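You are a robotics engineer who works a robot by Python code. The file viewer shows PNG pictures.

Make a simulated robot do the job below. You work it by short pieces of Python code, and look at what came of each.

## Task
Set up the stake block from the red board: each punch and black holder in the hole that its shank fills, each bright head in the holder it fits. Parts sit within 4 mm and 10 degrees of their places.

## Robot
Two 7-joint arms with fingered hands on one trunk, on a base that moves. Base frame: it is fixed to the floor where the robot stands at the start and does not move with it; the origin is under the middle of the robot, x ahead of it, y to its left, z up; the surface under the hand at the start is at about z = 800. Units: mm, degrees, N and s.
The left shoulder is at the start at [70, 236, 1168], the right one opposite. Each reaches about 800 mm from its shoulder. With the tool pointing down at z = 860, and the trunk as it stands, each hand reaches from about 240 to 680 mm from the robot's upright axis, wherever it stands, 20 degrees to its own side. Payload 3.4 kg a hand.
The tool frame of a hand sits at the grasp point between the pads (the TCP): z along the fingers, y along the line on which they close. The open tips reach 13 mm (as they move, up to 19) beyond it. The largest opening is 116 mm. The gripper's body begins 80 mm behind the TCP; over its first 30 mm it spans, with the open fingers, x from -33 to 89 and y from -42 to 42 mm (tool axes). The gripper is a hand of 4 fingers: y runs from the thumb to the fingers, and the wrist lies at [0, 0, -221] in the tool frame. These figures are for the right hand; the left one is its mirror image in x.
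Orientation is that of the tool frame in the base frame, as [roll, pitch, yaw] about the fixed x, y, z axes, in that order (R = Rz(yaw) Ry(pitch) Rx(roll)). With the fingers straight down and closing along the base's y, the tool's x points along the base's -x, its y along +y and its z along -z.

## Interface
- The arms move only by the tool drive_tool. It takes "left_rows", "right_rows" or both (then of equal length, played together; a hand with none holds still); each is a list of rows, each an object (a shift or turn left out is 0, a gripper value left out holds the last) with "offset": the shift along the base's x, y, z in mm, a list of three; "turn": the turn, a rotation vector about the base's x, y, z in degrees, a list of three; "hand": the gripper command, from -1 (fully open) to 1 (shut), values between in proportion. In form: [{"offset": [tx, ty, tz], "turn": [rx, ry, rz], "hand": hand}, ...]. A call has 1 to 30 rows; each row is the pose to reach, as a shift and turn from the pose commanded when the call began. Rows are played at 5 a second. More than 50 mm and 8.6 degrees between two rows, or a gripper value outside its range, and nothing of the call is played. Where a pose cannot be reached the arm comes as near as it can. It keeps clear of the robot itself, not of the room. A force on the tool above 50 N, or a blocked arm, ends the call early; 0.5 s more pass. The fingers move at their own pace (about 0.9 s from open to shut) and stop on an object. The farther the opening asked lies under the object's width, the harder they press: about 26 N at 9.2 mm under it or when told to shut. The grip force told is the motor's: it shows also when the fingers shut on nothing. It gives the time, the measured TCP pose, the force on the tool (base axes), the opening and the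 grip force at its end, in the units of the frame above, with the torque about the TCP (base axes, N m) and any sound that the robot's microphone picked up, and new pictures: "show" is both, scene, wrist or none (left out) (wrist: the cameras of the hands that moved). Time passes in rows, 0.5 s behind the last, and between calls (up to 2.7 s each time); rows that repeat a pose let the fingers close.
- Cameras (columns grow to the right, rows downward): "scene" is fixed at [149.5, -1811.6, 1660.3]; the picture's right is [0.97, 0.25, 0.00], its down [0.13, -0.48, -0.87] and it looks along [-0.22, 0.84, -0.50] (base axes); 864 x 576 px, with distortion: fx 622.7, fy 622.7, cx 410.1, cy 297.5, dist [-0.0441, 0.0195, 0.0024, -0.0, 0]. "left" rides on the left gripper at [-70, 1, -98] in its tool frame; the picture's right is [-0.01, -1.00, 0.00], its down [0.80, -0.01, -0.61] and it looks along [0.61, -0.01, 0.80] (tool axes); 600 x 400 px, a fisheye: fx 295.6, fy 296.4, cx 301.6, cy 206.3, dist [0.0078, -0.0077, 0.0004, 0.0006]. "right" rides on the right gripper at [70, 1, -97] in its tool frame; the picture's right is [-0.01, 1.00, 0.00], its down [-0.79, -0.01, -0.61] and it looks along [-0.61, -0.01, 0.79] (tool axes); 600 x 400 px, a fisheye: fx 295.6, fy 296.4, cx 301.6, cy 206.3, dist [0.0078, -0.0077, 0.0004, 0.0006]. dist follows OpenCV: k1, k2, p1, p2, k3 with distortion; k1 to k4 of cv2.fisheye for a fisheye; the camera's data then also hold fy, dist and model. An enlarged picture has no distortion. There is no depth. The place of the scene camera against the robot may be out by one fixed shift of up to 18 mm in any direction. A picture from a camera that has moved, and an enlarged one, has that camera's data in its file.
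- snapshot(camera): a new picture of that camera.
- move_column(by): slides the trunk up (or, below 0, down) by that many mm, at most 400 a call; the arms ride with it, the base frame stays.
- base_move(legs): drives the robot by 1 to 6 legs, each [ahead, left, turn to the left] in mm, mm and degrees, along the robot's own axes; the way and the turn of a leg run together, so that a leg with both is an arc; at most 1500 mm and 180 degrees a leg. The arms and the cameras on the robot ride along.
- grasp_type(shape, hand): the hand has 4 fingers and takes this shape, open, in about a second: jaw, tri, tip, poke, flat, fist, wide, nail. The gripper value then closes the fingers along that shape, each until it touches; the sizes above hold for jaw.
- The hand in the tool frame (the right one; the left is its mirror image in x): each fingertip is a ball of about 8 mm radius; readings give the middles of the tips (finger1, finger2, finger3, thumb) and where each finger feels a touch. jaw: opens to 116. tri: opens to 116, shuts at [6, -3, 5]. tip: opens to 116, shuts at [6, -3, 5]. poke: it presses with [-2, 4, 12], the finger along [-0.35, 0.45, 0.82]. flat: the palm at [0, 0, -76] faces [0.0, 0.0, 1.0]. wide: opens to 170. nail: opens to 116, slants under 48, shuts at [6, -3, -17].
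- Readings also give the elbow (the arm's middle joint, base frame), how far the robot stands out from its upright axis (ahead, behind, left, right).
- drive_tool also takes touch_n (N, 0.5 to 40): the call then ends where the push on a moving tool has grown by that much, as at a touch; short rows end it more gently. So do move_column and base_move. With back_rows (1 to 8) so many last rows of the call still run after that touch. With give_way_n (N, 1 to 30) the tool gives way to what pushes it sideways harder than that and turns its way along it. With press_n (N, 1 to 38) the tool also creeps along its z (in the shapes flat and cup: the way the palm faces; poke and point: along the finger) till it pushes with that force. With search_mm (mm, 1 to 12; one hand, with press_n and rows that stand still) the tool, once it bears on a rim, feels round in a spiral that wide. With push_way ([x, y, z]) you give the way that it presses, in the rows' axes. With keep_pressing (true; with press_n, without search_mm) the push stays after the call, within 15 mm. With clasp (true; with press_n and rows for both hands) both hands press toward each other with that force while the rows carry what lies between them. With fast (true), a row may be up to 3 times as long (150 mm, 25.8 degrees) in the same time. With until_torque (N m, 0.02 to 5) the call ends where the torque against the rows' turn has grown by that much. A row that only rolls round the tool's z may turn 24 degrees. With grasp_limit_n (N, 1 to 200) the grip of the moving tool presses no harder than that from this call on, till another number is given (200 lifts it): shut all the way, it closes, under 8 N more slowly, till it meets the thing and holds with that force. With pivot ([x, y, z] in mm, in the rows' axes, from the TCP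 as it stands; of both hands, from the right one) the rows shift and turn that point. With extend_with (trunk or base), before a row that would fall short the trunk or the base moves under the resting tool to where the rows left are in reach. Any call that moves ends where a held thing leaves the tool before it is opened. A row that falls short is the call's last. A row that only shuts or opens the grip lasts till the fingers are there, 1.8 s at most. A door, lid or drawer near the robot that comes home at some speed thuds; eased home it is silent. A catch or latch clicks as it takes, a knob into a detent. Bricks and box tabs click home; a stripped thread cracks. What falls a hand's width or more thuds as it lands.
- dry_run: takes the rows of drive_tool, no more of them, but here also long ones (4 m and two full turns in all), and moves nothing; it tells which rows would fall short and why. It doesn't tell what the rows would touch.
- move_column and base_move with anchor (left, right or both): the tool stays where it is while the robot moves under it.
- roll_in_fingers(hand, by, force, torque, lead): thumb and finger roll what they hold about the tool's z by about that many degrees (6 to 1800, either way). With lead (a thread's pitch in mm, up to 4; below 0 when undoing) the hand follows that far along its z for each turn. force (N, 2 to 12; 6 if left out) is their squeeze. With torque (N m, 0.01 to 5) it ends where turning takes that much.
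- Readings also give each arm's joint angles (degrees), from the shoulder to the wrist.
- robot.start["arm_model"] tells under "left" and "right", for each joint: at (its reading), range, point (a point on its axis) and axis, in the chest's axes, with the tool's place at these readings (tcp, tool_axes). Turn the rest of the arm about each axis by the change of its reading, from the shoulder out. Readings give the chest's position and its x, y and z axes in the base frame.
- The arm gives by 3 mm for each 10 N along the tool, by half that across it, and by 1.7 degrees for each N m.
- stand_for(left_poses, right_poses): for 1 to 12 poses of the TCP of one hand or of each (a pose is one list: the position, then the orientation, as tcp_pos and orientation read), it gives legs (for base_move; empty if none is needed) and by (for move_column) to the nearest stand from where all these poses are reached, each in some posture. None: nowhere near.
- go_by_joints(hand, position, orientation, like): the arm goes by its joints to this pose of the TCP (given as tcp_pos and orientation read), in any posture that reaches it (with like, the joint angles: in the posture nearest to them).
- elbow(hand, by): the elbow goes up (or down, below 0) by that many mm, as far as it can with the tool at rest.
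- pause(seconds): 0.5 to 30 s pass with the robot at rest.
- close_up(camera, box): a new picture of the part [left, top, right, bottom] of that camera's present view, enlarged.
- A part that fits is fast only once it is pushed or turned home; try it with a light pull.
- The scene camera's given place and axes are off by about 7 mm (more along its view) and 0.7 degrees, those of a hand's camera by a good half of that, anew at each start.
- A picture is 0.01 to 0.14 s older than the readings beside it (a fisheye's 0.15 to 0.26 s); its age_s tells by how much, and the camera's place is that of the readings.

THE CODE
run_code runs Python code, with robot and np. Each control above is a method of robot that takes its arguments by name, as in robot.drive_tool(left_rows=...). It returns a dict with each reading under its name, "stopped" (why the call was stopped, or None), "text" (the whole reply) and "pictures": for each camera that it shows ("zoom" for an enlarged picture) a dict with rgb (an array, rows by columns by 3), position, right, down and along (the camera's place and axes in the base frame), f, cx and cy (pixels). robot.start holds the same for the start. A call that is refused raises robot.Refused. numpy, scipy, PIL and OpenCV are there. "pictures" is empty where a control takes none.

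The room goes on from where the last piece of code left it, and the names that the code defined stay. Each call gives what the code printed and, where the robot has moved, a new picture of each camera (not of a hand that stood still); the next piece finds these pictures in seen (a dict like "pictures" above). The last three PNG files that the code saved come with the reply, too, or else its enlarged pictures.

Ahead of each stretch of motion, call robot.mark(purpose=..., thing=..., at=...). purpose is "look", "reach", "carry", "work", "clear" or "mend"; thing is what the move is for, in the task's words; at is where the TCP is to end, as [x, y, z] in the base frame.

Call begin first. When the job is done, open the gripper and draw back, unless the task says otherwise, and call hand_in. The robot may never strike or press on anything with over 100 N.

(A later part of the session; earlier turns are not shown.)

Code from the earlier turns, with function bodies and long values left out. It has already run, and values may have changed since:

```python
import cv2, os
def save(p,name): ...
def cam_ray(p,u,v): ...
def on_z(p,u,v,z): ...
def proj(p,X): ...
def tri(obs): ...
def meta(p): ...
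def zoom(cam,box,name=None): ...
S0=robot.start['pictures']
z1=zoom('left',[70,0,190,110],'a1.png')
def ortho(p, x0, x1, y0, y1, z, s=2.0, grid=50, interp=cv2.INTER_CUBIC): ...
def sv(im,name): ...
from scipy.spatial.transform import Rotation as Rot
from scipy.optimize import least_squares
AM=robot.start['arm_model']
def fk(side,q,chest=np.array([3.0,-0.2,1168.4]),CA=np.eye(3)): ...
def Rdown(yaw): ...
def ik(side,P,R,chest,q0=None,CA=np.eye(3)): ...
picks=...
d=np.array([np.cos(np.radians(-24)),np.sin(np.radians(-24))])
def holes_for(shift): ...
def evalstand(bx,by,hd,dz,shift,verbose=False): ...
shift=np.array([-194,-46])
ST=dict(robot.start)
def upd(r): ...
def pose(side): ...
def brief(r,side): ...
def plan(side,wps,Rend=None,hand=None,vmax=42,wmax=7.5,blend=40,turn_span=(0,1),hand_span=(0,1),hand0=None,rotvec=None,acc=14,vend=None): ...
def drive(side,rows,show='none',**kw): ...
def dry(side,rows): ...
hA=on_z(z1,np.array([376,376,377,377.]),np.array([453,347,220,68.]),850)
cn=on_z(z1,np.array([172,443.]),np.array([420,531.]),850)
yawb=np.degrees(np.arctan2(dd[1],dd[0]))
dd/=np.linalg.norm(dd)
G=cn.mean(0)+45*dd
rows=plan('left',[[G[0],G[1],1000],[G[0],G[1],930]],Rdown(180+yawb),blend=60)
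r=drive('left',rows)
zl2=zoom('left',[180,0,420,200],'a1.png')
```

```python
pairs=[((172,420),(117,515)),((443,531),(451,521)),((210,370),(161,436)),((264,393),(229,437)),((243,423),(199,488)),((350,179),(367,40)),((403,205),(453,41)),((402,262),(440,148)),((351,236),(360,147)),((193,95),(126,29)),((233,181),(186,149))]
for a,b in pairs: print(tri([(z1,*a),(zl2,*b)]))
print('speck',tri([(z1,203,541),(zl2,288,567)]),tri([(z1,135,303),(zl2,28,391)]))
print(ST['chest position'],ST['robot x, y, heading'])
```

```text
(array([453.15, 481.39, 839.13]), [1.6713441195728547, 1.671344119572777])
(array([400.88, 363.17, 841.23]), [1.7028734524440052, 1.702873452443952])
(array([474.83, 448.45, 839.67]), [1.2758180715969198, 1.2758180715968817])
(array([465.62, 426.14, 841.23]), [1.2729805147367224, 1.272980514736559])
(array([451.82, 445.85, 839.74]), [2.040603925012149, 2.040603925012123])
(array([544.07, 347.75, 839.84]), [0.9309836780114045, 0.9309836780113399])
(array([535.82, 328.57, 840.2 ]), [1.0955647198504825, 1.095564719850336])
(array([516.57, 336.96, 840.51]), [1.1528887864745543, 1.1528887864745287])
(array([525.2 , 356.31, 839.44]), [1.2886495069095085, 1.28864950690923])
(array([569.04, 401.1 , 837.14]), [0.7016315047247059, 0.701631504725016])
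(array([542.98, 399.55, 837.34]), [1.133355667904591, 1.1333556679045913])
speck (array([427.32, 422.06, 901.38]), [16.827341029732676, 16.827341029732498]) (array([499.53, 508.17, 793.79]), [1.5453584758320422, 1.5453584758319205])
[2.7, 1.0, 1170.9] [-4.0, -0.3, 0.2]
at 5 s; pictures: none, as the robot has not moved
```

```python
rows=plan('left',[[469,402,831]],vmax=30)
r=drive('left',rows)
if not r['stopped']:
    r=drive('left',[{'hand':1}])
print(r['text'])
```

```text
t 6.3 stop None | pos [468.7, 400.3, 830.9] ori [-179.9, -0.2, 156.4] F [-0.9, 0.0, 0.3] open 170.0 gf 0.1 q [77.3, 69.8, -94.7, 91.1, -94.9, 73.6, -91.5]
t 8.7 stop None | pos [469.8, 400.3, 832.6] ori [-179.9, -0.1, 156.5] F [0.8, 1.1, 2.5] open 126.3 gf 4.6 q [77.4, 69.9, -94.7, 91.1, -94.8, 73.7, -91.5]
time_s: 8.7
left_tcp_pos: [469.8, 400.3, 832.6]
left_orientation: [-179.9, -0.1, 156.5]
left_contact_force: [0.8, 1.1, 2.5]
left_mean force: [0.14, 0.24, 0.76]
left_ft_torque: [-0.05, 0.0, 0.01]
left_opening: 126.3
left_gripper_force: 4.6
left_shape: wide
left_fingertips: [[-19.2, 81.2, -4.5], [19.5, 81.3, -4.5], [19.2, -67.9, 3.9], [-19.1, -67.4, 3.4]]
left_touch: [[-18.7, 72.4, -11.6], [19.0, 73.1, -10.7], [19.0, -57.5, -9.8], [-18.8, -58.4, -10.0]]
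left_joint angles: [77.4, 69.9, -94.7, 91.1, -94.8, 73.7, -91.5]
left_elbow: [190.2, 481.5, 1142.9]
right_tcp_pos: [425.5, -208.2, 1056.0]
right_orientation: [-179.9, -0.1, -179.9]
right_contact_force: [0.1, 0.1, 0.7]
right_mean force: [0.11, -0.08, -0.11]
right_ft_torque: [0.0, -0.02, 0.0]
right_opening: 116.3
right_gripper_force: 0.1
right_shape: jaw
right_fingertips: [[19.4, 66.0, 4.8], [-18.9, 66.2, 5.8], [-19.3, -66.2, 5.0], [18.5, -66.2, 4.7]]
right_joint angles: [79.0, 50.8, -57.3, 112.2, -87.4, 114.9, 150.0]
right_elbow: [262.1, -433.4, 1151.2]
left joints allow a turn about the tool's z of: [80.0, -260.0]
trunk travel left (down, up): [-675.0, 265.0]
robot x, y, heading: [-4.0, -0.3, 0.2]
stands out: [561.0, 263.0, 544.0, 507.0]
chest position: [2.4, 0.8, 1171.0]
chest axes: [[1.0, 0.0, -0.0023], [0.0, 1.0, -0.0003], [0.0023, 0.0003, 1.0]]
at 9 s; pictures: scene, left
```

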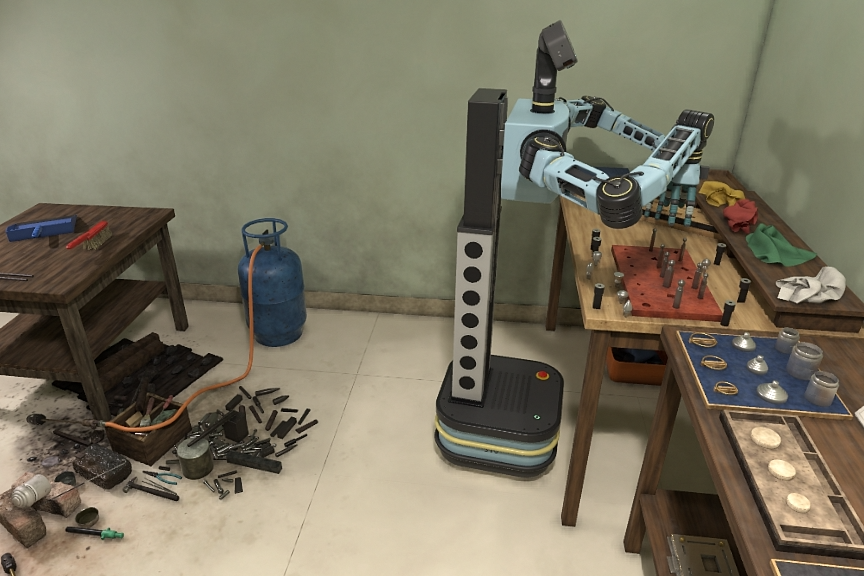

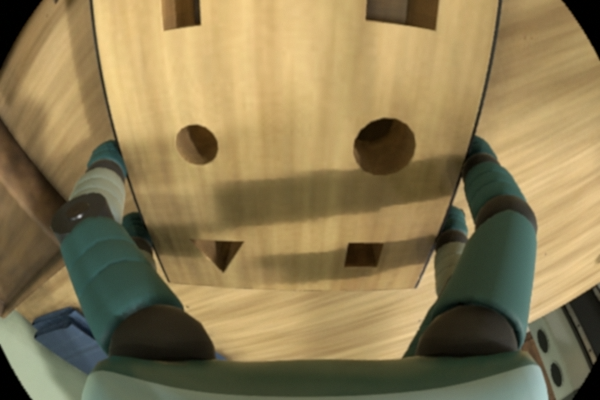

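```python
zl3=zoom('left',[60,110,200,250],'a1.png'); zl4=zoom('left',[420,110,560,250],'a2.png'); zs=zoom('scene',[620,170,716,234],'a3.png')
```

```text
at 9 s; pictures: a1.png, a2.png, a3.png
```

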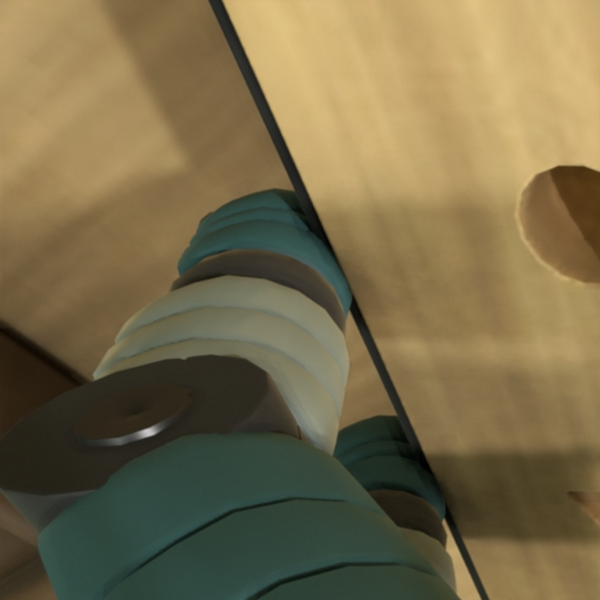

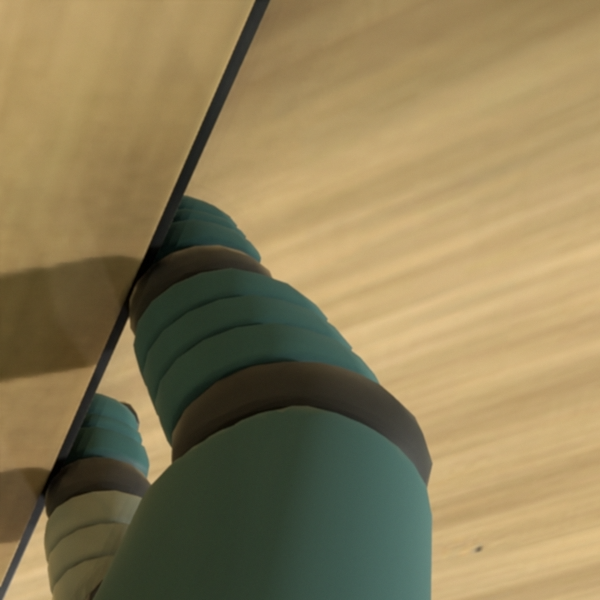

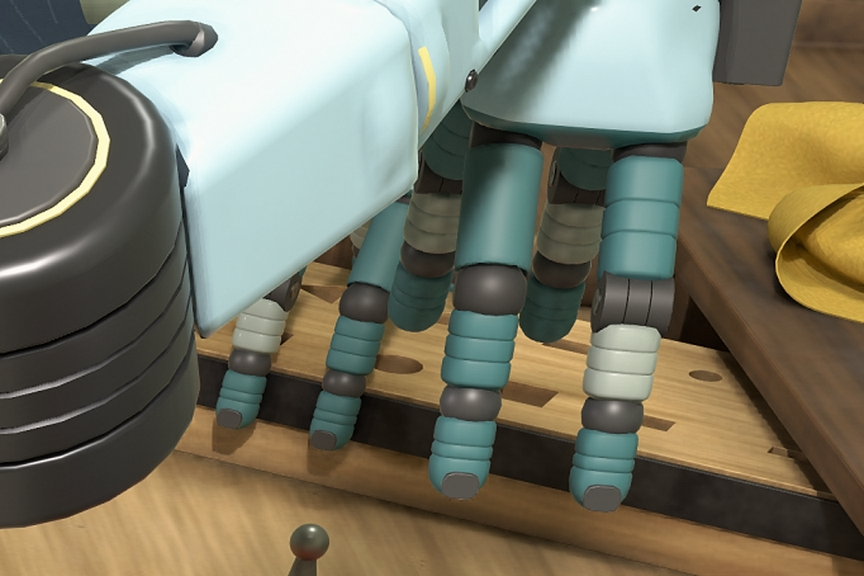

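```python
robot.mark(purpose='work',thing='stake block',at=[275.0,345.0,831.0])
rows=[{'offset':[-x*0.962,-x*0.273,0],'hand':1} for x in (2,6,13,22,32,40)]
r=drive('left',rows)
print(r['left_fingertips'],r.get('left_touch'),r['left_ft_torque'])
```

```text
t 10.4 stop None | pos [434.7, 390.8, 834.3] ori [179.7, 0.1, 156.1] F [7.6, 4.9, 7.0] open 125.5 gf 4.8 q [76.6, 76.2, -94.8, 102.0, -97.7, 73.1, -86.7]
[[-18.5, 83.4, -6.5], [19.5, 81.3, -4.5], [19.1, -65.5, 3.7], [-19.1, -65.4, 5.6]] [[-18.9, 75.9, -8.1], [18.0, 74.4, -8.0], [19.1, -55.8, -9.6], [-17.4, -53.6, -8.8]] [0.19, -0.01, -0.08]
at 10 s; pictures: scene, left
```

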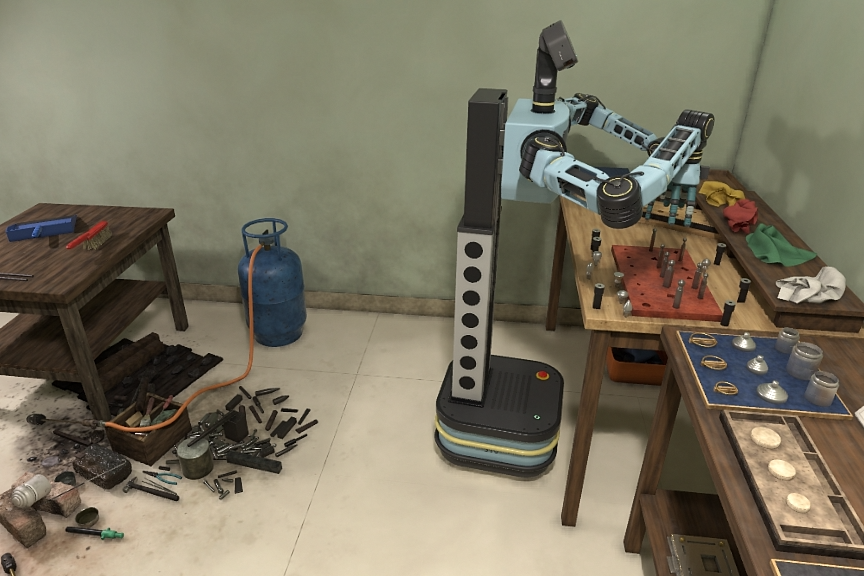

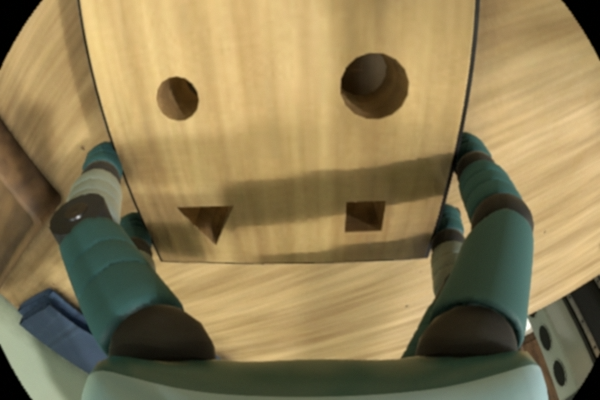

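```python
zl5=zoom('left',[120,0,480,300],'a1.png')
sv(ortho(zl5,360,580,270,500,842,3,grid=20),'a2.png')
sv(ortho(zl2,360,580,270,500,842,3,grid=20),'a3.png')
```

```text
at 10 s; pictures: a1.png, a2.png, a3.png
```

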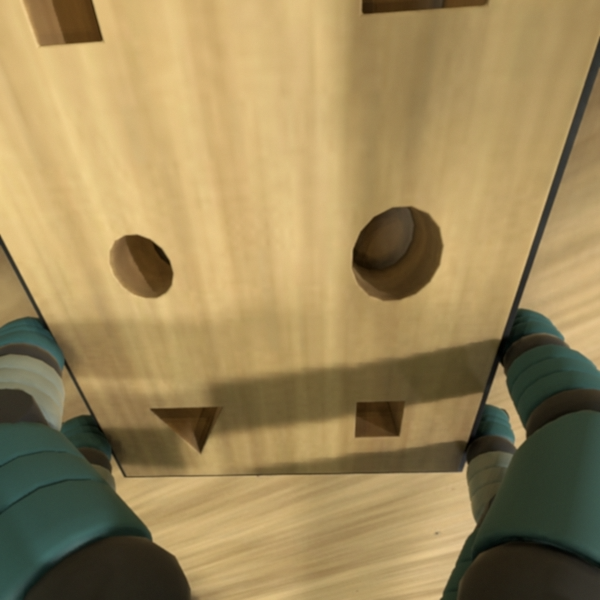

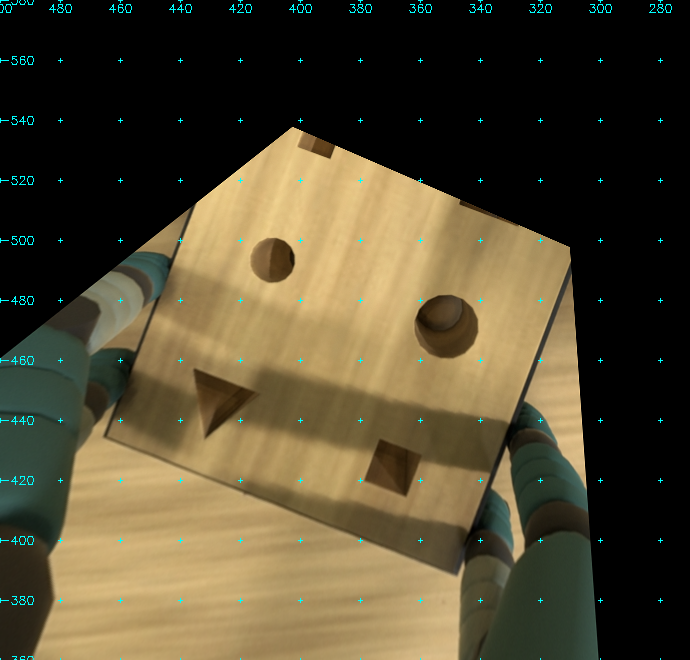

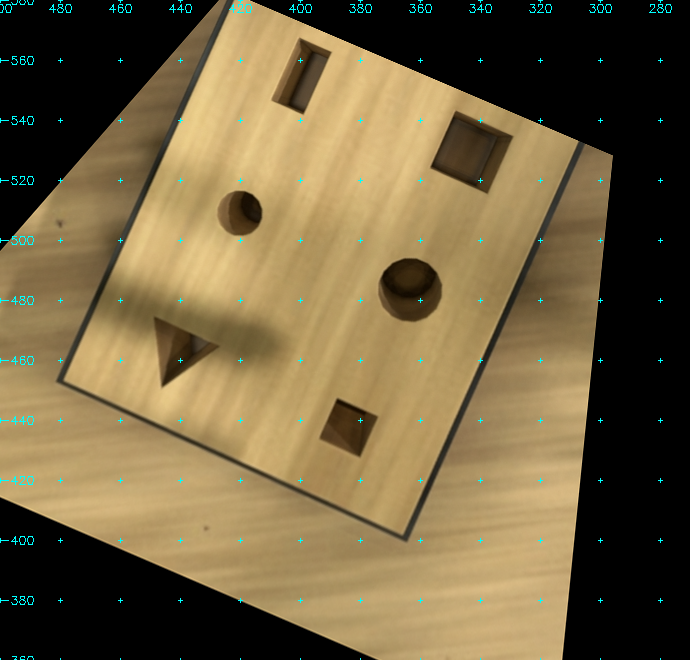

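```python
def rot_align(a,b):
    a=a/np.linalg.norm(a); b=b/np.linalg.norm(b); c=np.cross(a,b); s=np.linalg.norm(c)
    return np.eye(3) if s<1e-9 else Rot.from_rotvec(c/s*np.arctan2(s,a@b)).as_matrix()
R0=Rdown(159); ft=np.array([0.35,0.45,0.82])
Rp=rot_align(R0@ft,np.array([0,0,-1.]))@R0
print(Rot.from_matrix(Rp).as_euler('xyz',degrees=True), Rp@np.array([0,0,-221.]), Rp@np.array([-70,1,-98.]))
robot.mark(purpose='mend',thing='stake block',at=[519.0,333.0,845.0])
P0,_=pose('left')
r=drive('left',[{'offset':[0,0,0],'hand':-0.9},{'offset':[0,0,2],'hand':-1}])
rows=plan('left',[[P0[0],P0[1],890],[505,345,925]],Rp,blend=30,turn_span=(0.3,1))
dry('left',rows)
r=drive('left',rows)
r=upd(robot.grasp_type(shape='poke',hand='left')); print(r['text'])
```

```text
[-151.24   20.52  164.31] [-36.62 120.72 181.46] [ 47.28  36.6  104.55]
t 13.4 stop None | pos [431.8, 389.3, 832.6] ori [179.7, 0.0, 156.1] F [0.7, 0.2, -0.6] open 170.0 gf 0.1 q [76.4, 76.5, -94.8, 102.6, -97.8, 73.0, -86.4]
every row is in reach
left fingertips at the last pose, as now bent (base frame): [[557.0, 424.0, 899.0], [523.0, 433.0, 886.0], [447.0, 282.0, 972.0], [481.0, 272.0, 986.0]]
t 15.9 stop None | pos [506.0, 345.2, 924.8] ori [-151.1, 20.5, 164.2] F [0.1, -0.3, 0.4] open 170.0 gf 0.1 q [75.4, 75.0, -83.3, 85.7, -60.1, 68.3, -109.1]
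time_s: 17.5
left_tcp_pos: [505.9, 345.3, 924.8]
left_orientation: [-151.1, 20.5, 164.2]
left_contact_force: [0.5, 0.0, -0.3]
left_ft_torque: [0.02, 0.0, -0.01]
left_opening: 0.0
left_gripper_force: 0.0
left_shape: poke
left_fingertips: [[-19.0, 11.7, -18.7], [19.6, 12.0, -16.4], [19.8, -11.9, -17.0], [-2.5, 3.2, 6.4]]
left_joint angles: [75.4, 75.1, -83.3, 85.7, -60.1, 68.3, -109.1]
left_elbow: [164.7, 494.9, 1149.2]
right_tcp_pos: [425.7, -207.9, 1056.1]
right_orientation: [-179.9, -0.1, -179.9]
right_contact_force: [0.1, -0.3, 0.3]
right_ft_torque: [0.02, -0.01, -0.01]
right_opening: 116.3
right_gripper_force: 0.1
right_shape: jaw
right_fingertips: [[19.4, 66.0, 4.8], [-18.9, 66.2, 5.8], [-19.3, -66.2, 5.0], [18.5, -66.2, 4.7]]
right_joint angles: [79.0, 50.8, -57.3, 112.2, -87.4, 114.9, 150.0]
right_elbow: [262.1, -433.4, 1151.2]
trunk travel left (down, up): [-678.0, 262.0]
robot x, y, heading: [-4.0, -0.3, 0.2]
stands out: [577.0, 263.0, 557.0, 506.0]
chest position: [2.7, 1.2, 1170.9]
chest axes: [[1.0, 0.0, -0.0025], [0.0, 1.0, -0.0006], [0.0025, 0.0006, 1.0]]
at 17 s; pictures: scene, left
```

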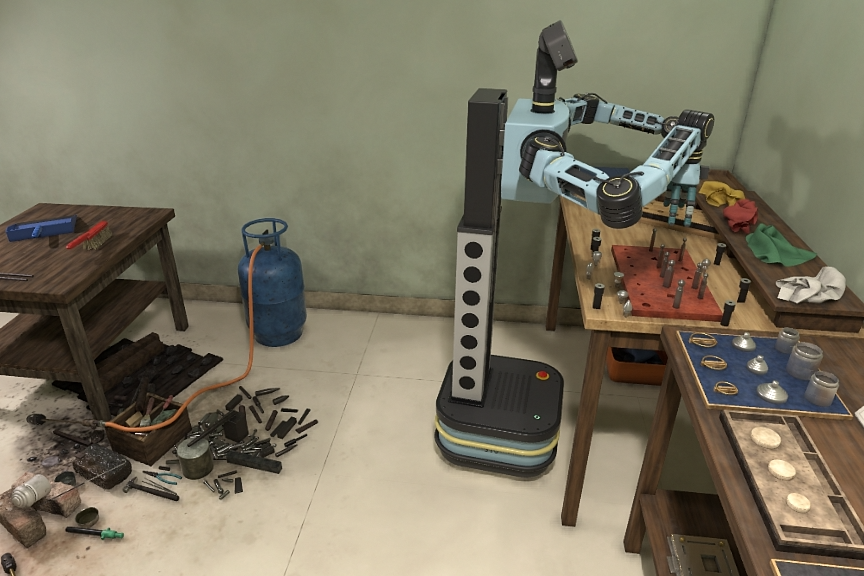

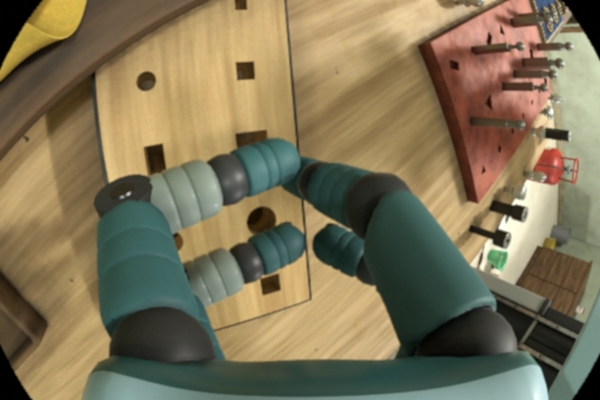

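```python
def tool_T(r,side): return np.array(r[side+'_tcp_pos'],float), Rot.from_euler('xyz',r[side+'_orientation'],degrees=True).as_matrix()
def sphere_outline(p,C,rad,n=48):
    v=C-p['position']; D=np.linalg.norm(v); v=v/D
    a=np.cross(v,[0.3,0.2,1]); a/=np.linalg.norm(a); b=np.cross(v,a)
    t=np.linspace(0,2*np.pi,n); rr=rad*np.sqrt(1-(rad/D)**2)
    return proj(p,C-v*rad*rad/D+rr*(np.outer(np.cos(t),a)+np.outer(np.sin(t),b)))
def draw(im,uv,col=(255,255,0),closed=False,th=1):
    cv2.polylines(im,[np.round(np.asarray(uv)*16).astype(np.int32)],closed,col,th,cv2.LINE_AA,4)
p=S0['left']; P,R=tool_T(robot.start,'left')
im=cv2.resize(p['rgb'],None,fx=2,fy=2,interpolation=cv2.INTER_CUBIC)
for t in robot.start['left_fingertips']:
    draw(im,(sphere_outline(p,P+R@np.array(t),8)+.5)*2-.5)
sv(im[200:560,150:1100],'a1.png')
zl6=zoom('left',[90,0,350,260]); P,R=pose('left'); im=zl6['rgb'].copy()
for t in ST['left_fingertips']: draw(im,sphere_outline(zl6,P+R@np.array(t),8))
sv(im,'a2.png')
sv(ortho(zl6,420,640,250,470,842,3,grid=20),'a3.png')
```

```text
at 17 s; pictures: a1.png, a2.png, a3.png
```

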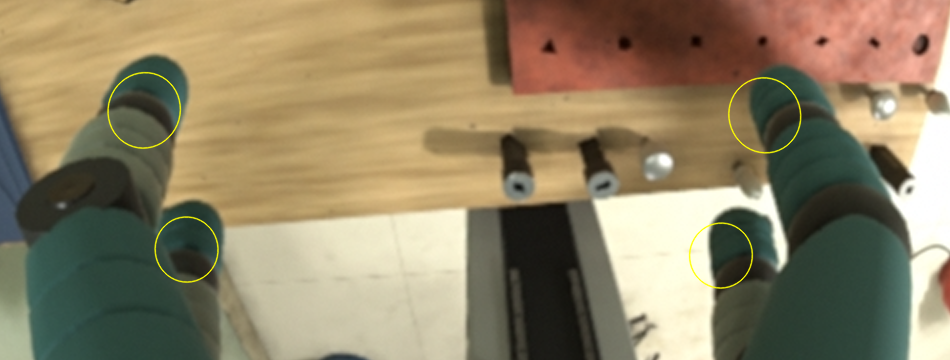

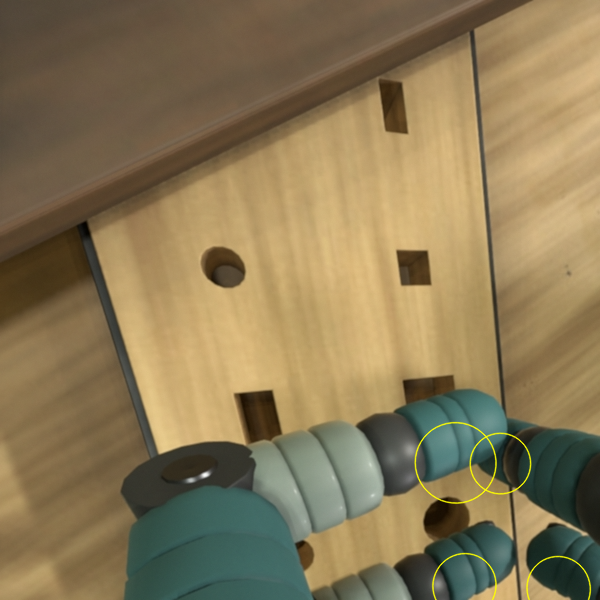

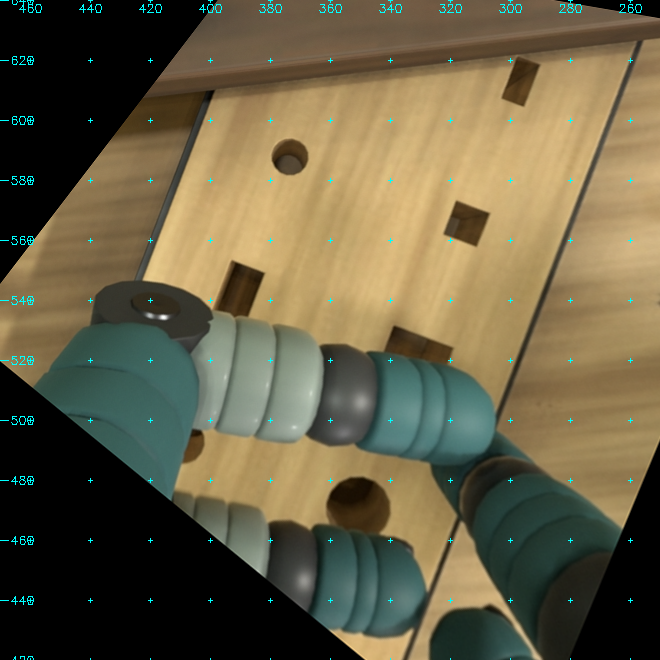

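```python
def corr(p,c):
    R=np.stack([p['right'],p['down'],p['along']],1); U,_,Vt=np.linalg.svd(R); R=U@Vt
    R2=R@Rot.from_rotvec(np.radians(c[3:6])).as_matrix()
    q=dict(p); q['position']=p['position']+R@np.asarray(c[:3]); q['right'],q['down'],q['along']=R2.T
    return q
def raydist(p,uv,X):
    d=cam_ray(p,uv[0],uv[1]); v=X-p['position']; e=v-d*(v@d); return np.array([e@p['right'],e@p['down']])
P0_,R0_=tool_T(robot.start,'left'); P6,R6=pose('left')
tipobs=[]
for uv,t in zip([(151,92),(192,232),(741,239),(786,102)],[(-19,66,5),(19,66,5),(19,-66,5),(-19,-66,5)]):
    tipobs.append((S0['left'],((uv[0]+150+.5)/2-.5,(uv[1]+200+.5)/2-.5),P0_+R0_@np.array(t)))
for uv,t in zip([(466,430),(483,553),(558,555)],ST['left_fingertips'][:3]): tipobs.append((zl6,uv,P6+R6@np.array(t)))
pairs2=[((398,262),(446,518)),((142,266),None)]
def res(x):
    c=x[:6]; out=[c[:3]/2.5,c[3:]/0.3]
    for p,uv,X in tipobs: out.append(raydist(corr(p,c),uv,X)/0.7)
    a,b=corr(z1,c),corr(zl2,c)
    for ua,ub in pairs:
        X=on_z(b,ub[0],ub[1],x[6]); out.append(raydist(a,ua,X)/1.0)
    X=on_z(corr(zl5,c),398,253,x[6]); out.append(raydist(corr(zl6,c),(446,518),X)/0.5)
    w5=np.linalg.norm(on_z(corr(zl5,c),126,477,x[6])-on_z(corr(zl5,c),463,471,x[6])); w2=np.linalg.norm(on_z(b,117,515,x[6])-on_z(b,451,521,x[6]))
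    out.append([(w5-w2)/0.5])
    return np.concatenate(out)
s=least_squares(res,np.r_[np.zeros(6),842]); CL=s.x[:6]; print(s.x,s.fun)
ZB=s.x[6]; q=corr(zl6,CL)
sq=on_z(q,np.array([403,454.]),np.array([380,376.]),ZB); rd=on_z(q,446,518,ZB); s4=on_z(q,414,267,ZB); print(sq,rd,s4,(rd+s4)/2,np.linalg.norm(sq[1]-sq[0]))
print(on_z(corr(zl5,CL),398,253,ZB), np.linalg.norm(on_z(corr(zl2,CL),117,515,ZB)-on_z(corr(zl2,CL),451,521,ZB)))
```

```text
[ -2.14   5.05   2.02  -0.09  -0.31  -0.33 841.07] [-0.86  2.02  0.81 -0.29 -1.02 -1.09  0.77 -2.66  0.36 -2.13 -1.94 -2.03 -1.54 -2.53  0.57  1.41 -3.17  4.27  3.97  4.8  -0.97  0.18 -0.13  0.65 -0.19 -0.25
  0.27 -0.11 -1.04  1.02  0.52 -0.58  0.51 -0.33  0.56 -0.31  0.12 -0.01 -0.01 -0.55 -0.22 -0.07  1.03  0.19 -0.52]
[[527.58 343.97 841.07]
 [519.7  324.22 841.07]] [467.85 355.6  841.07] [561.71 320.14 841.07] [514.78 337.87 841.07] 21.26208084579715
[467.46 355.18 841.07] 130.63689716907896
at 17 s; pictures: none, as the robot has not moved
```

```python
R0=Rdown(159); n=np.array([0.08,0.35,0.93])
Rp=rot_align(R0@n,np.array([0,0,-1.]))@R0
tipT=np.array([-2.4,3.2,6.4]); tgt=np.array([514.0,338.2,843-5.5])
Pt=tgt-Rp@tipT; print(Pt,[ (Pt+Rp@np.array(t)).round(1) for t in ST['left_fingertips']])
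robot.mark(purpose='reach',thing='stake block',at=[float(x) for x in Pt])
rows=plan('left',[Pt+[0,0,45],Pt+[0,0,20]],Rp,blend=20,vmax=25)
r=drive('left',rows)
P,R=pose('left'); e=Pt-P; print(e)
r=drive('left',[{'offset':[float(e[0]),float(e[1]),float(e[2]*k)]} for k in (0.25,0.5,0.75,1.0)],touch_n=8)
P,R=pose('left'); print(r.get('left_touch'),r['left_fingertips'],P+R@np.array(r['left_fingertips'][3]))
```

```text
[510.96 338.53 844.4 ] [array([533.8, 348.8, 859.3]), array([497.6, 361.5, 853.9]), array([489.1, 341.1, 862.8]), array([514.1, 338.2, 837.5])]
t 18.9 stop None | pos [508.4, 336.8, 864.6] ori [-159.2, 4.7, 160.1] F [1.7, -0.4, 0.3] open 0.0 gf 0.1 q [78.7, 61.5, -91.5, 75.5, -70.6, 75.9, -101.5]
[  2.56   1.73 -20.2 ]
t 20.3 stop None | pos [513.4, 340.1, 843.0] ori [-159.2, 4.7, 160.1] F [-0.1, -0.3, -1.0] open 0.0 gf 0.1 q [76.4, 59.6, -91.7, 72.1, -70.5, 74.1, -103.7]
None [[-19.2, 13.2, -20.6], [18.8, 12.4, -20.9], [19.1, -12.4, -20.9], [-1.6, 1.0, 6.2]] [514.94 338.19 837.  ]
at 20 s; pictures: scene, left
```

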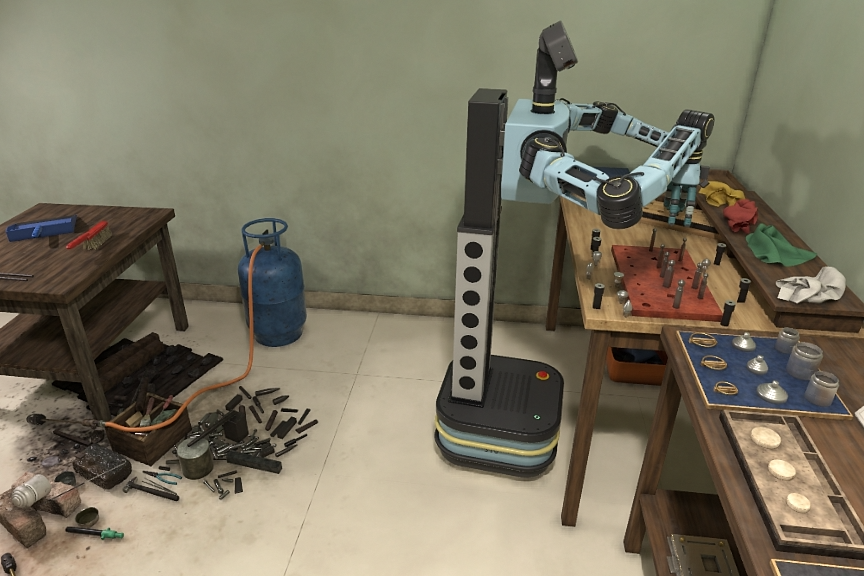

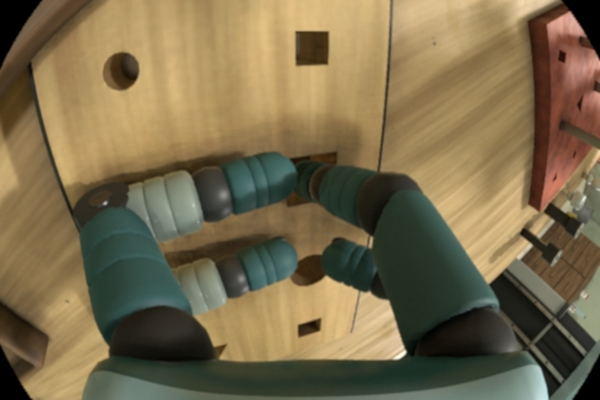

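```python
P,R=pose('left'); tgt=P+[-182,-88,0]
robot.mark(purpose='work',thing='stake block',at=[float(x) for x in tgt])
rows=plan('left',[P+[-60,-22,-0.5],tgt+[0,0,-0.5]],vmax=15,acc=3,blend=40)
print(len(rows))
r=drive('left',rows)
print(r.get('left_touch'),r['left_fingertips'])
```

```text
18
t 24.6 stop None | pos [332.8, 252.3, 843.7] ori [-159.3, 4.9, 160.1] F [5.5, 1.5, -0.2] open 0.0 gf 0.1 q [70.0, 86.6, -93.8, 127.3, -86.5, 60.5, -75.4]
[None, None, None, [5.5, -2.3, 10.5]] [[-19.2, 13.2, -20.6], [18.8, 12.4, -20.9], [19.1, -12.4, -20.9], [-1.7, 0.1, 6.1]]
at 25 s; pictures: scene, left
```

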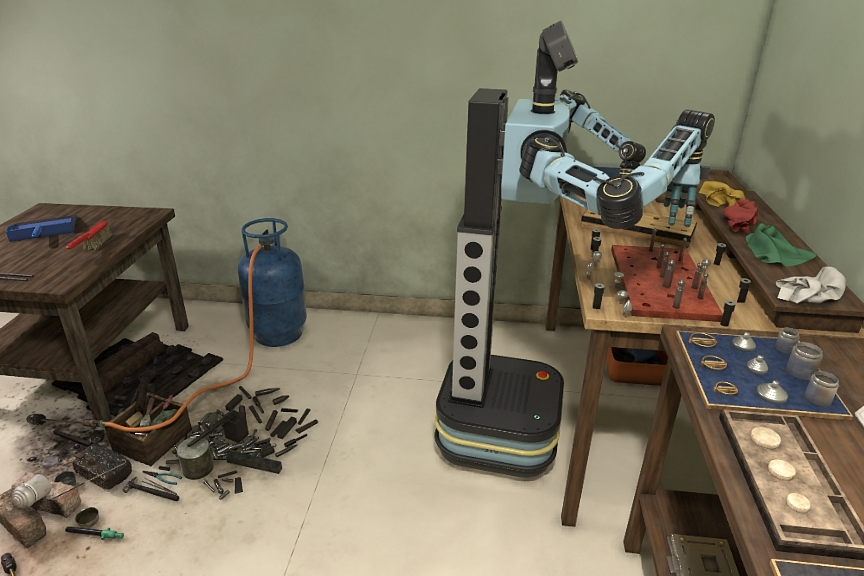

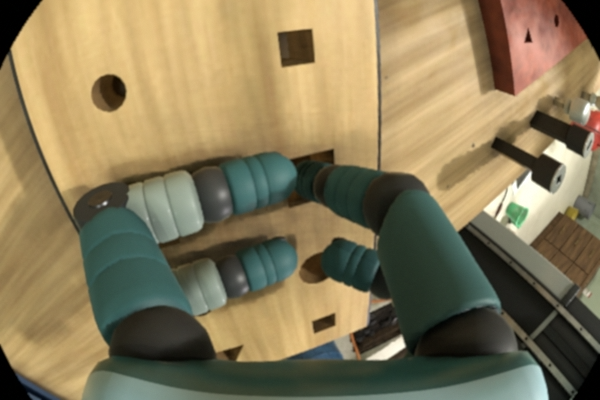

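```python
zs=zoom('scene',[570,180,726,284],'a1.png')
zr=zoom('right',[500,0,600,170],'a2.png')
print(on_z(zs,np.array([690,660.]),np.array([280,190.]),843))
```

```text
[[577.03 215.27 843.  ]
 [577.2  360.2  843.  ]]
at 25 s; pictures: a1.png, a2.png
```

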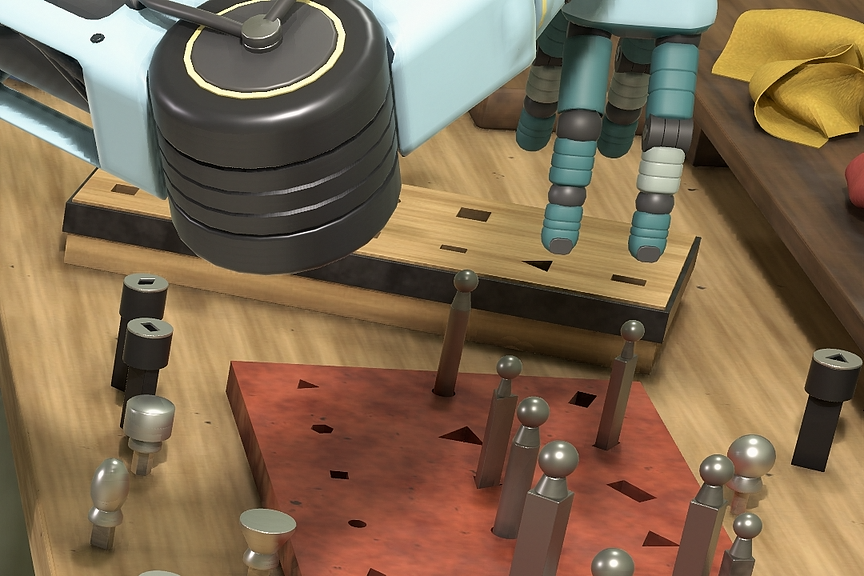

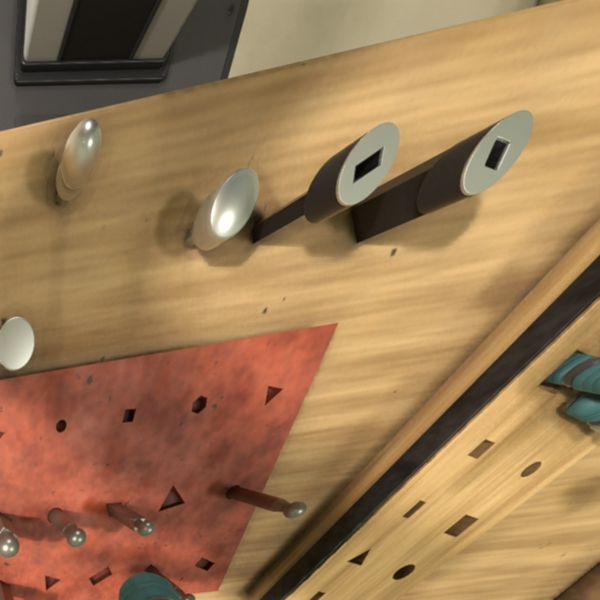

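```python
def zoom_at(cam,X,half=50,name=None,ref=None):
    p=ref if ref is not None else robot.snapshot(camera=cam)['pictures'][cam]
    uv=proj(p,np.array(X,float)); H,W=p['rgb'].shape[:2]
    hx=half*(1.5 if cam=='scene' else 1)
    l,t,rr,b=max(0,uv[0]-hx),max(0,uv[1]-half),min(W,uv[0]+hx),min(H,uv[1]+half)
    return zoom(cam,[l,t,rr,b],name)
rs=robot.snapshot(camera='right'); print(rs.keys()); pR0=rs['pictures']['right']; print(meta(pR0))
V0={}
for nm,X in dict(a=(360,20,822),b=(365,-110,822),c=(380,-240,822),d=(470,20,840),e=(480,-110,840),f=(490,-240,840),g=(610,-170,840),h=(570,-305,840),i=(330,-280,822)).items():
    V0[nm]=zoom_at('right',X,55,ref=pR0); print(nm,V0[nm]['f'])
def mosaic(ps,x0,x1,y0,y1,z,s=3,grid=20):
    H=int((x1-x0)*s); W=int((y1-y0)*s); out=np.zeros((H,W,3),np.uint8); best=np.zeros((H,W))
    rr,cc=np.mgrid[0:H,0:W]; X=np.stack([x1-rr/s,y1-cc/s,np.full(rr.shape,float(z))],-1)
    for p in ps:
        uv=proj(p,X).astype(np.float32); h,w=p['rgb'].shape[:2]
        m=np.minimum(np.minimum(uv[...,0],w-1-uv[...,0]),np.minimum(uv[...,1],h-1-uv[...,1]))
        sc=np.where(m>1,p['f']+m*0.01,0); im=cv2.remap(p['rgb'],uv[...,0],uv[...,1],cv2.INTER_CUBIC)
        k=sc>best; out[k]=im[k]; best[k]=sc[k]
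    if grid:
        for x in range(int(np.ceil(x0/grid))*grid,int(x1)+1,grid):
            r=int((x1-x)*s); cv2.line(out,(0,r),(8,r),(0,255,255),1); cv2.putText(out,str(x),(10,r+4),0,0.4,(0,255,255),1)
        for y in range(int(np.ceil(y0/grid))*grid,int(y1)+1,grid):
            c=int((y1-y)*s); cv2.line(out,(c,0),(c,8),(0,255,255),1); cv2.putText(out,str(y),(c-14,20),0,0.38,(0,255,255),1)
    return out
sv(mosaic(list(V0.values())+[pR0],290,640,-330,110,820,3),'a1.png')
save(V0['g'],'a2.png'); save(V0['i'],'a3.png')
```

```text
dict_keys(['stopped', 'text', 'taken', 'pictures'])
{'position': array([ 355.8, -209.6, 1152.6]), 'right': array([ 0.01,  1.  , -0.  ]), 'down': array([ 0.8 , -0.01,  0.6 ]), 'along': array([ 0.6 , -0.01, -0.8 ]), 'f': np.float64(295.6), 'cx': np.float64(301.6), 'cy': np.float64(206.3), 'fy': np.float64(296.4), 'dist': array([ 0.01, -0.01,  0.  ,  0.  ]), 'model': 'fisheye', 'age_s': np.float64(0.23), 'rgb': (400, 600, 3)}
a 648.8
b 1124.8
c 1311.5
d 876.1
e 1321.8
f 1458.2
g 1550.8
h 1467.8
i 1224.2
at 25 s; pictures: a1.png, a2.png, a3.png
```

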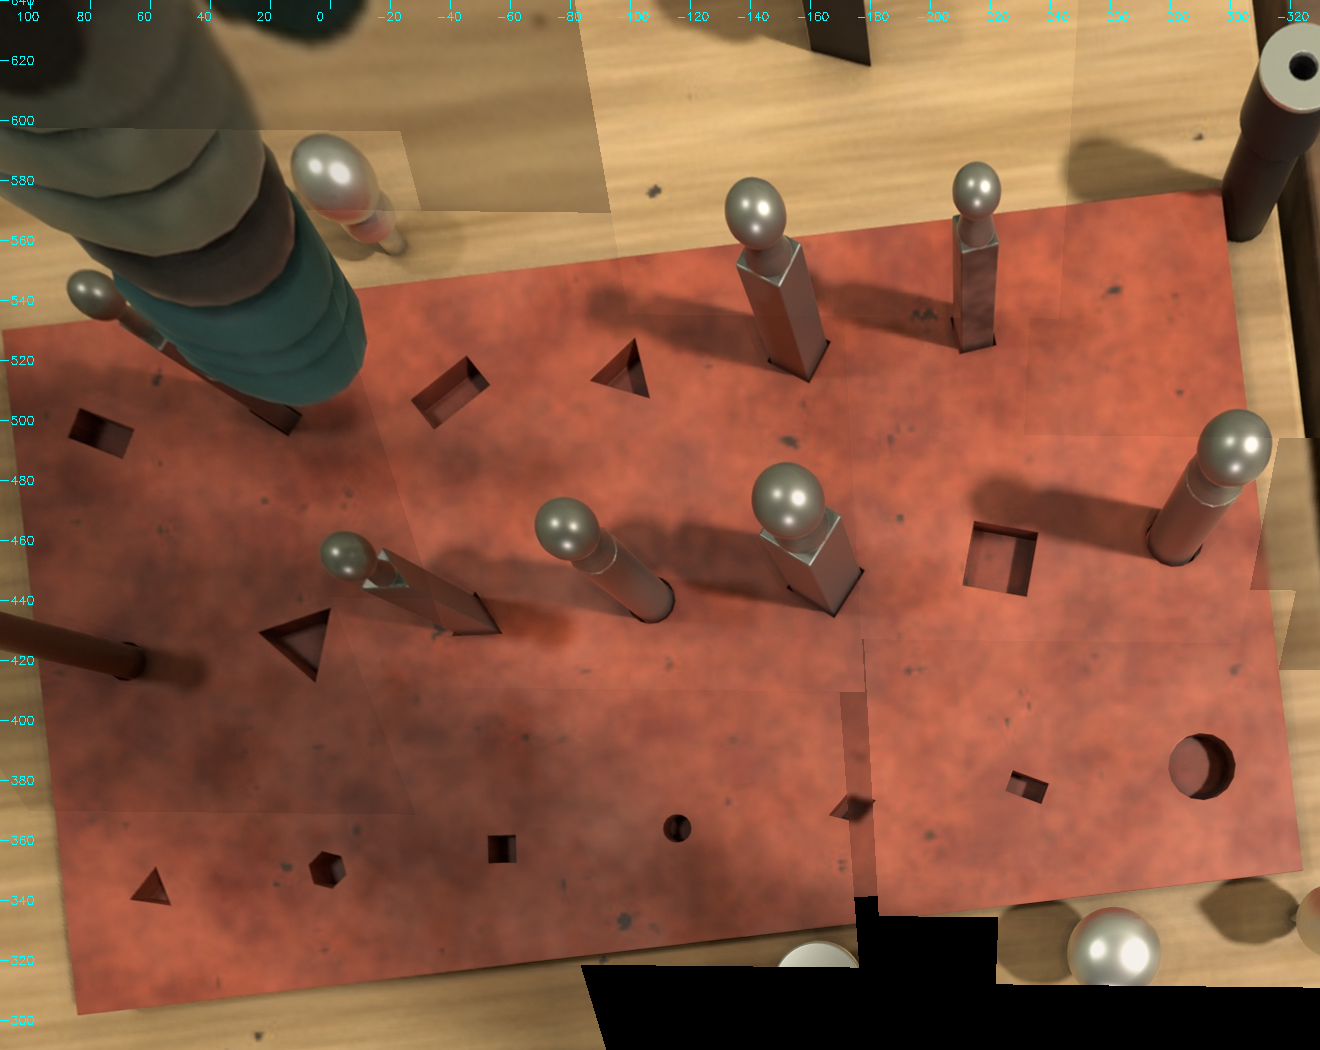

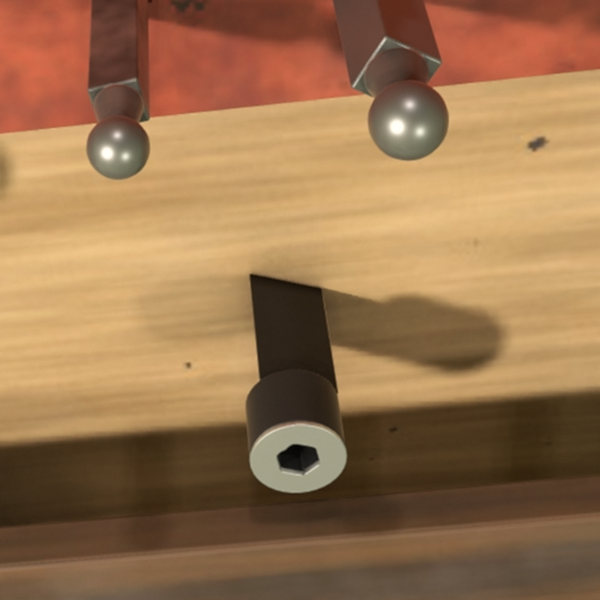

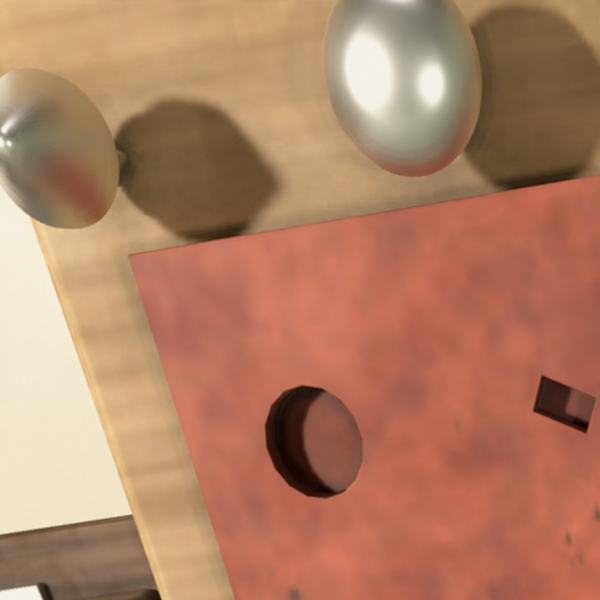

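```python
def evalstand(bx,by,hd,dz,pts):
    CA=Rot.from_euler('z',hd,degrees=True).as_matrix(); chest=np.array([bx,by,1168.4+dz])+CA@np.array([7,0,0])
    rg=np.array(AM['right']['range'])
    for p in pts:
        q,e=ik('right',np.array(p,float),Rdown(0+hd),chest,np.array([60,50,-60,100,-90,80,-50.]),CA)
        sh=chest+CA@np.array([66.7,-235.7,0]); dist=np.linalg.norm(np.array([p[0],p[1],p[2]+221])-sh)
        print(p,round(e,1),q.round(0),round(dist))
hol=[(242,284,885),(242,284,980),(261,343,885),(261,343,980),(528,191,885),(547,250,885),(547,250,980)]
far=[(570,-305,865),(570,-305,990),(625,-170,865),(625,-170,990),(600,45,865),(560,-20,835),(420,65,880),(420,65,1000),(460,-282,880),(320,-165,835),(320,-165,980),(265,-290,865),(265,-290,980),(340,-320,835)]
near=[(255,62,865),(255,62,940),(255,0,865),(255,0,940),(258,-45,835),(258,-45,940),(240,-140,835),(240,-140,940),(265,-290,865),(340,-320,835),(460,-282,880),(528,-213,880)]
evalstand(55,190,0,40,hol+far); print(); evalstand(-20,290,0,40,hol+near)
```

```text
(242, 284, 885) 0.0 [  51.   -4.  -92.  114. -125.  106.   24.] 363
(242, 284, 980) 0.0 [  71.   -9.  -85.  118. -103.  106.   34.] 349
(261, 343, 885) 0.0 [  55.  -15.  -92.   98. -122.  101.   20.] 423
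(261, 343, 980) 0.0 [  72.  -18.  -84.  101. -105.  104.   27.] 411
(528, 191, 885) 0.0 [  67.   12.  -80.   81. -112.   91.  -23.] 475
(547, 250, 885) 0.0 [  70.   -2.  -81.   63. -112.   89.  -27.] 522
(547, 250, 980) 0.0 [  80.   -1.  -77.   67. -105.   98.  -24.] 512
(570, -305, 865) 0.0 [  60.   60.  -67.   61. -101.   81.  -91.] 526
(570, -305, 990) 0.0 [  72.   64.  -63.   68. -101.   97.  -89.] 512
(625, -170, 865) 0.0 [  66.   45.  -71.   61. -106.   83.  -75.] 526
(625, -170, 990) 0.0 [  77.   48.  -67.   68. -103.   98.  -73.] 512
(600, 45, 865) 0.0 [  67.   28.  -76.   74. -110.   87.  -45.] 495
(560, -20, 835) 0.0 [  59.   42.  -75.   87. -112.   83.  -46.] 458
(420, 65, 880) 0.0 [  55.   45.  -75.  122. -116.   94.  -17.] 330
(420, 65, 1000) 0.0 [ 71.  44. -68. 127. -96. 105. -11.] 312
(460, -282, 880) 0.0 [ 51.  86. -68.  98. -95.  74. -78.] 421
(320, -165, 835) 0.0 [  43.  100.  -82.  136. -115.   59.  -46.] 272
(320, -165, 980) 6.0 [ 59. 113. -66. 144. -85.  79. -57.] 226
(265, -290, 865) 0.0 [ 50. 122. -91. 128. -96.  49. -82.] 305
(265, -290, 980) 0.0 [ 68. 134. -81. 134. -83.  75. -90.] 280
(340, -320, 835) 0.0 [ 47. 105. -85. 110. -92.  53. -84.] 378

(242, 284, 885) 0.0 [  54.   21.  -84.  126. -122.  103.   10.] 314
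(242, 284, 980) 0.0 [  70.   18.  -79.  130. -101.  106.   19.] 297
(261, 343, 885) 0.0 [  57.    8.  -86.  112. -120.  101.   10.] 370
(261, 343, 980) 0.0 [  72.    6.  -80.  116. -102.  105.   16.] 355
(528, 191, 885) 0.0 [  70.   21.  -77.   71. -110.   89.  -42.] 504
(547, 250, 885) 0.0 [  72.    7.  -79.   54. -109.   87.  -44.] 540
(547, 250, 980) 0.0 [  81.    8.  -75.   59. -104.   97.  -41.] 531
(255, 62, 865) 0.0 [  43.   76.  -74.  144. -120.   81.  -22.] 236
(255, 62, 940) 18.7 [  48.   75.  -60.  144. -101.   94.  -24.] 207
(255, 0, 865) 0.0 [  44.   91.  -76.  142. -115.   71.  -34.] 242
(255, 0, 940) 14.0 [ 46.  94. -59. 144. -96.  81. -39.] 214
(258, -45, 835) 0.0 [  43.   95.  -80.  135. -116.   62.  -43.] 274
(258, -45, 940) 1.7 [ 55. 105. -70. 144. -96.  75. -49.] 232
(240, -140, 835) 0.0 [  45.  108.  -85.  127. -105.   52.  -65.] 309
(240, -140, 940) 0.0 [ 59. 120. -78. 135. -90.  69. -73.] 273
(265, -290, 865) 0.0 [  53.  107.  -85.   98.  -83.   58. -100.] 422
(340, -320, 835) 0.0 [  45.   88.  -73.   74.  -83.   63. -106.] 495
(460, -282, 880) 0.0 [  59.   66.  -64.   55.  -98.   81. -103.] 538
(528, -213, 880) 0.0 [  67.   51.  -68.   45. -102.   83.  -98.] 555
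at 25 s; pictures: none, as the robot has not moved
```

```python
nb=np.array([0.309,0.951,0]); el=np.radians(55)
zt=-nb*np.cos(el)+np.array([0,0,-np.sin(el)]); xt=-nb*np.sin(el)+np.array([0,0,np.cos(el)]); Robs=np.stack([xt,np.cross(zt,xt),zt],1)
camo=np.array([394,266,1040.])+nb*315; Pobs=camo+70*xt+98*zt; print(Pobs,Rot.from_matrix(Robs).as_euler('xyz',degrees=True))
Ppre=Pobs-[55,190,40]
P,R=pose('left')
rows=plan('left',[P+[1.5,0.7,60],Ppre],Robs,blend=40,turn_span=(0.2,1))
d_=dry('left',rows); print(len(rows))
```

```text
[456.25 457.58 999.87] [-180.  -35. -108.]
every row is in reach
left fingertips at the last pose, as now bent (base frame): [[395.0, 297.0, 966.0], [386.0, 268.0, 988.0], [409.0, 260.0, 988.0], [398.0, 265.0, 954.0]]
19
at 25 s; pictures: scene
```

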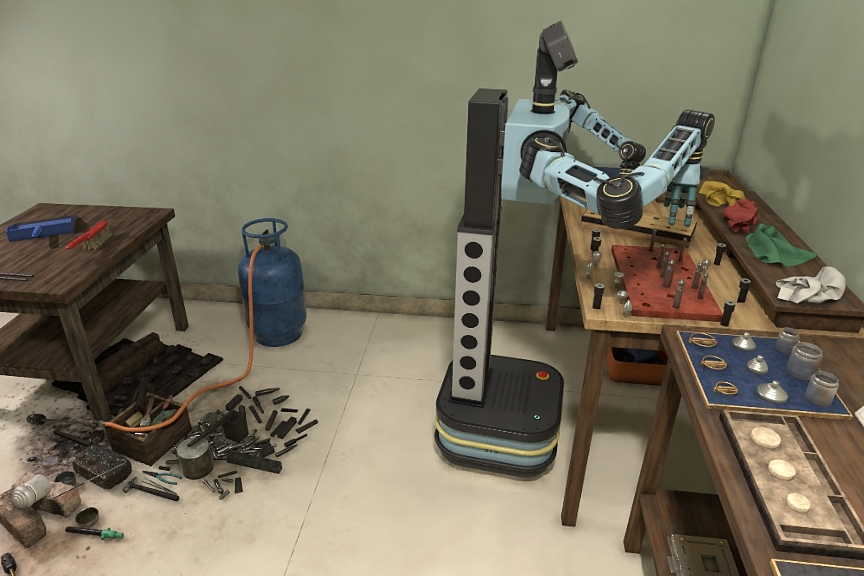

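```python
robot.mark(purpose='clear',thing='stake block',at=[float(x) for x in Ppre])
r=drive('left',rows)
r=upd(robot.grasp_type(shape='wide',hand='left')); brief(r,'left'); print(r['left_fingertips'])
```

```text
t 28.9 stop None | pos [398.3, 267.1, 959.4] ori [-179.9, -35.3, -107.9] F [-0.7, -0.3, 0.3] open 0.0 gf 0.1 q [80.1, 78.5, -84.3, 105.1, -57.8, 82.1, 5.0]
t 29.8 stop None | pos [398.5, 267.0, 959.3] ori [-179.9, -35.2, -107.9] F [-0.7, -0.6, -0.1] open 169.0 gf 0.0 q [80.1, 78.5, -84.3, 105.1, -57.9, 82.1, 5.0]
[[-19.8, 92.0, -10.6], [19.2, 90.8, -10.3], [18.7, -91.4, -11.5], [-17.8, -90.9, -10.7]]
at 30 s; pictures: scene, left
```

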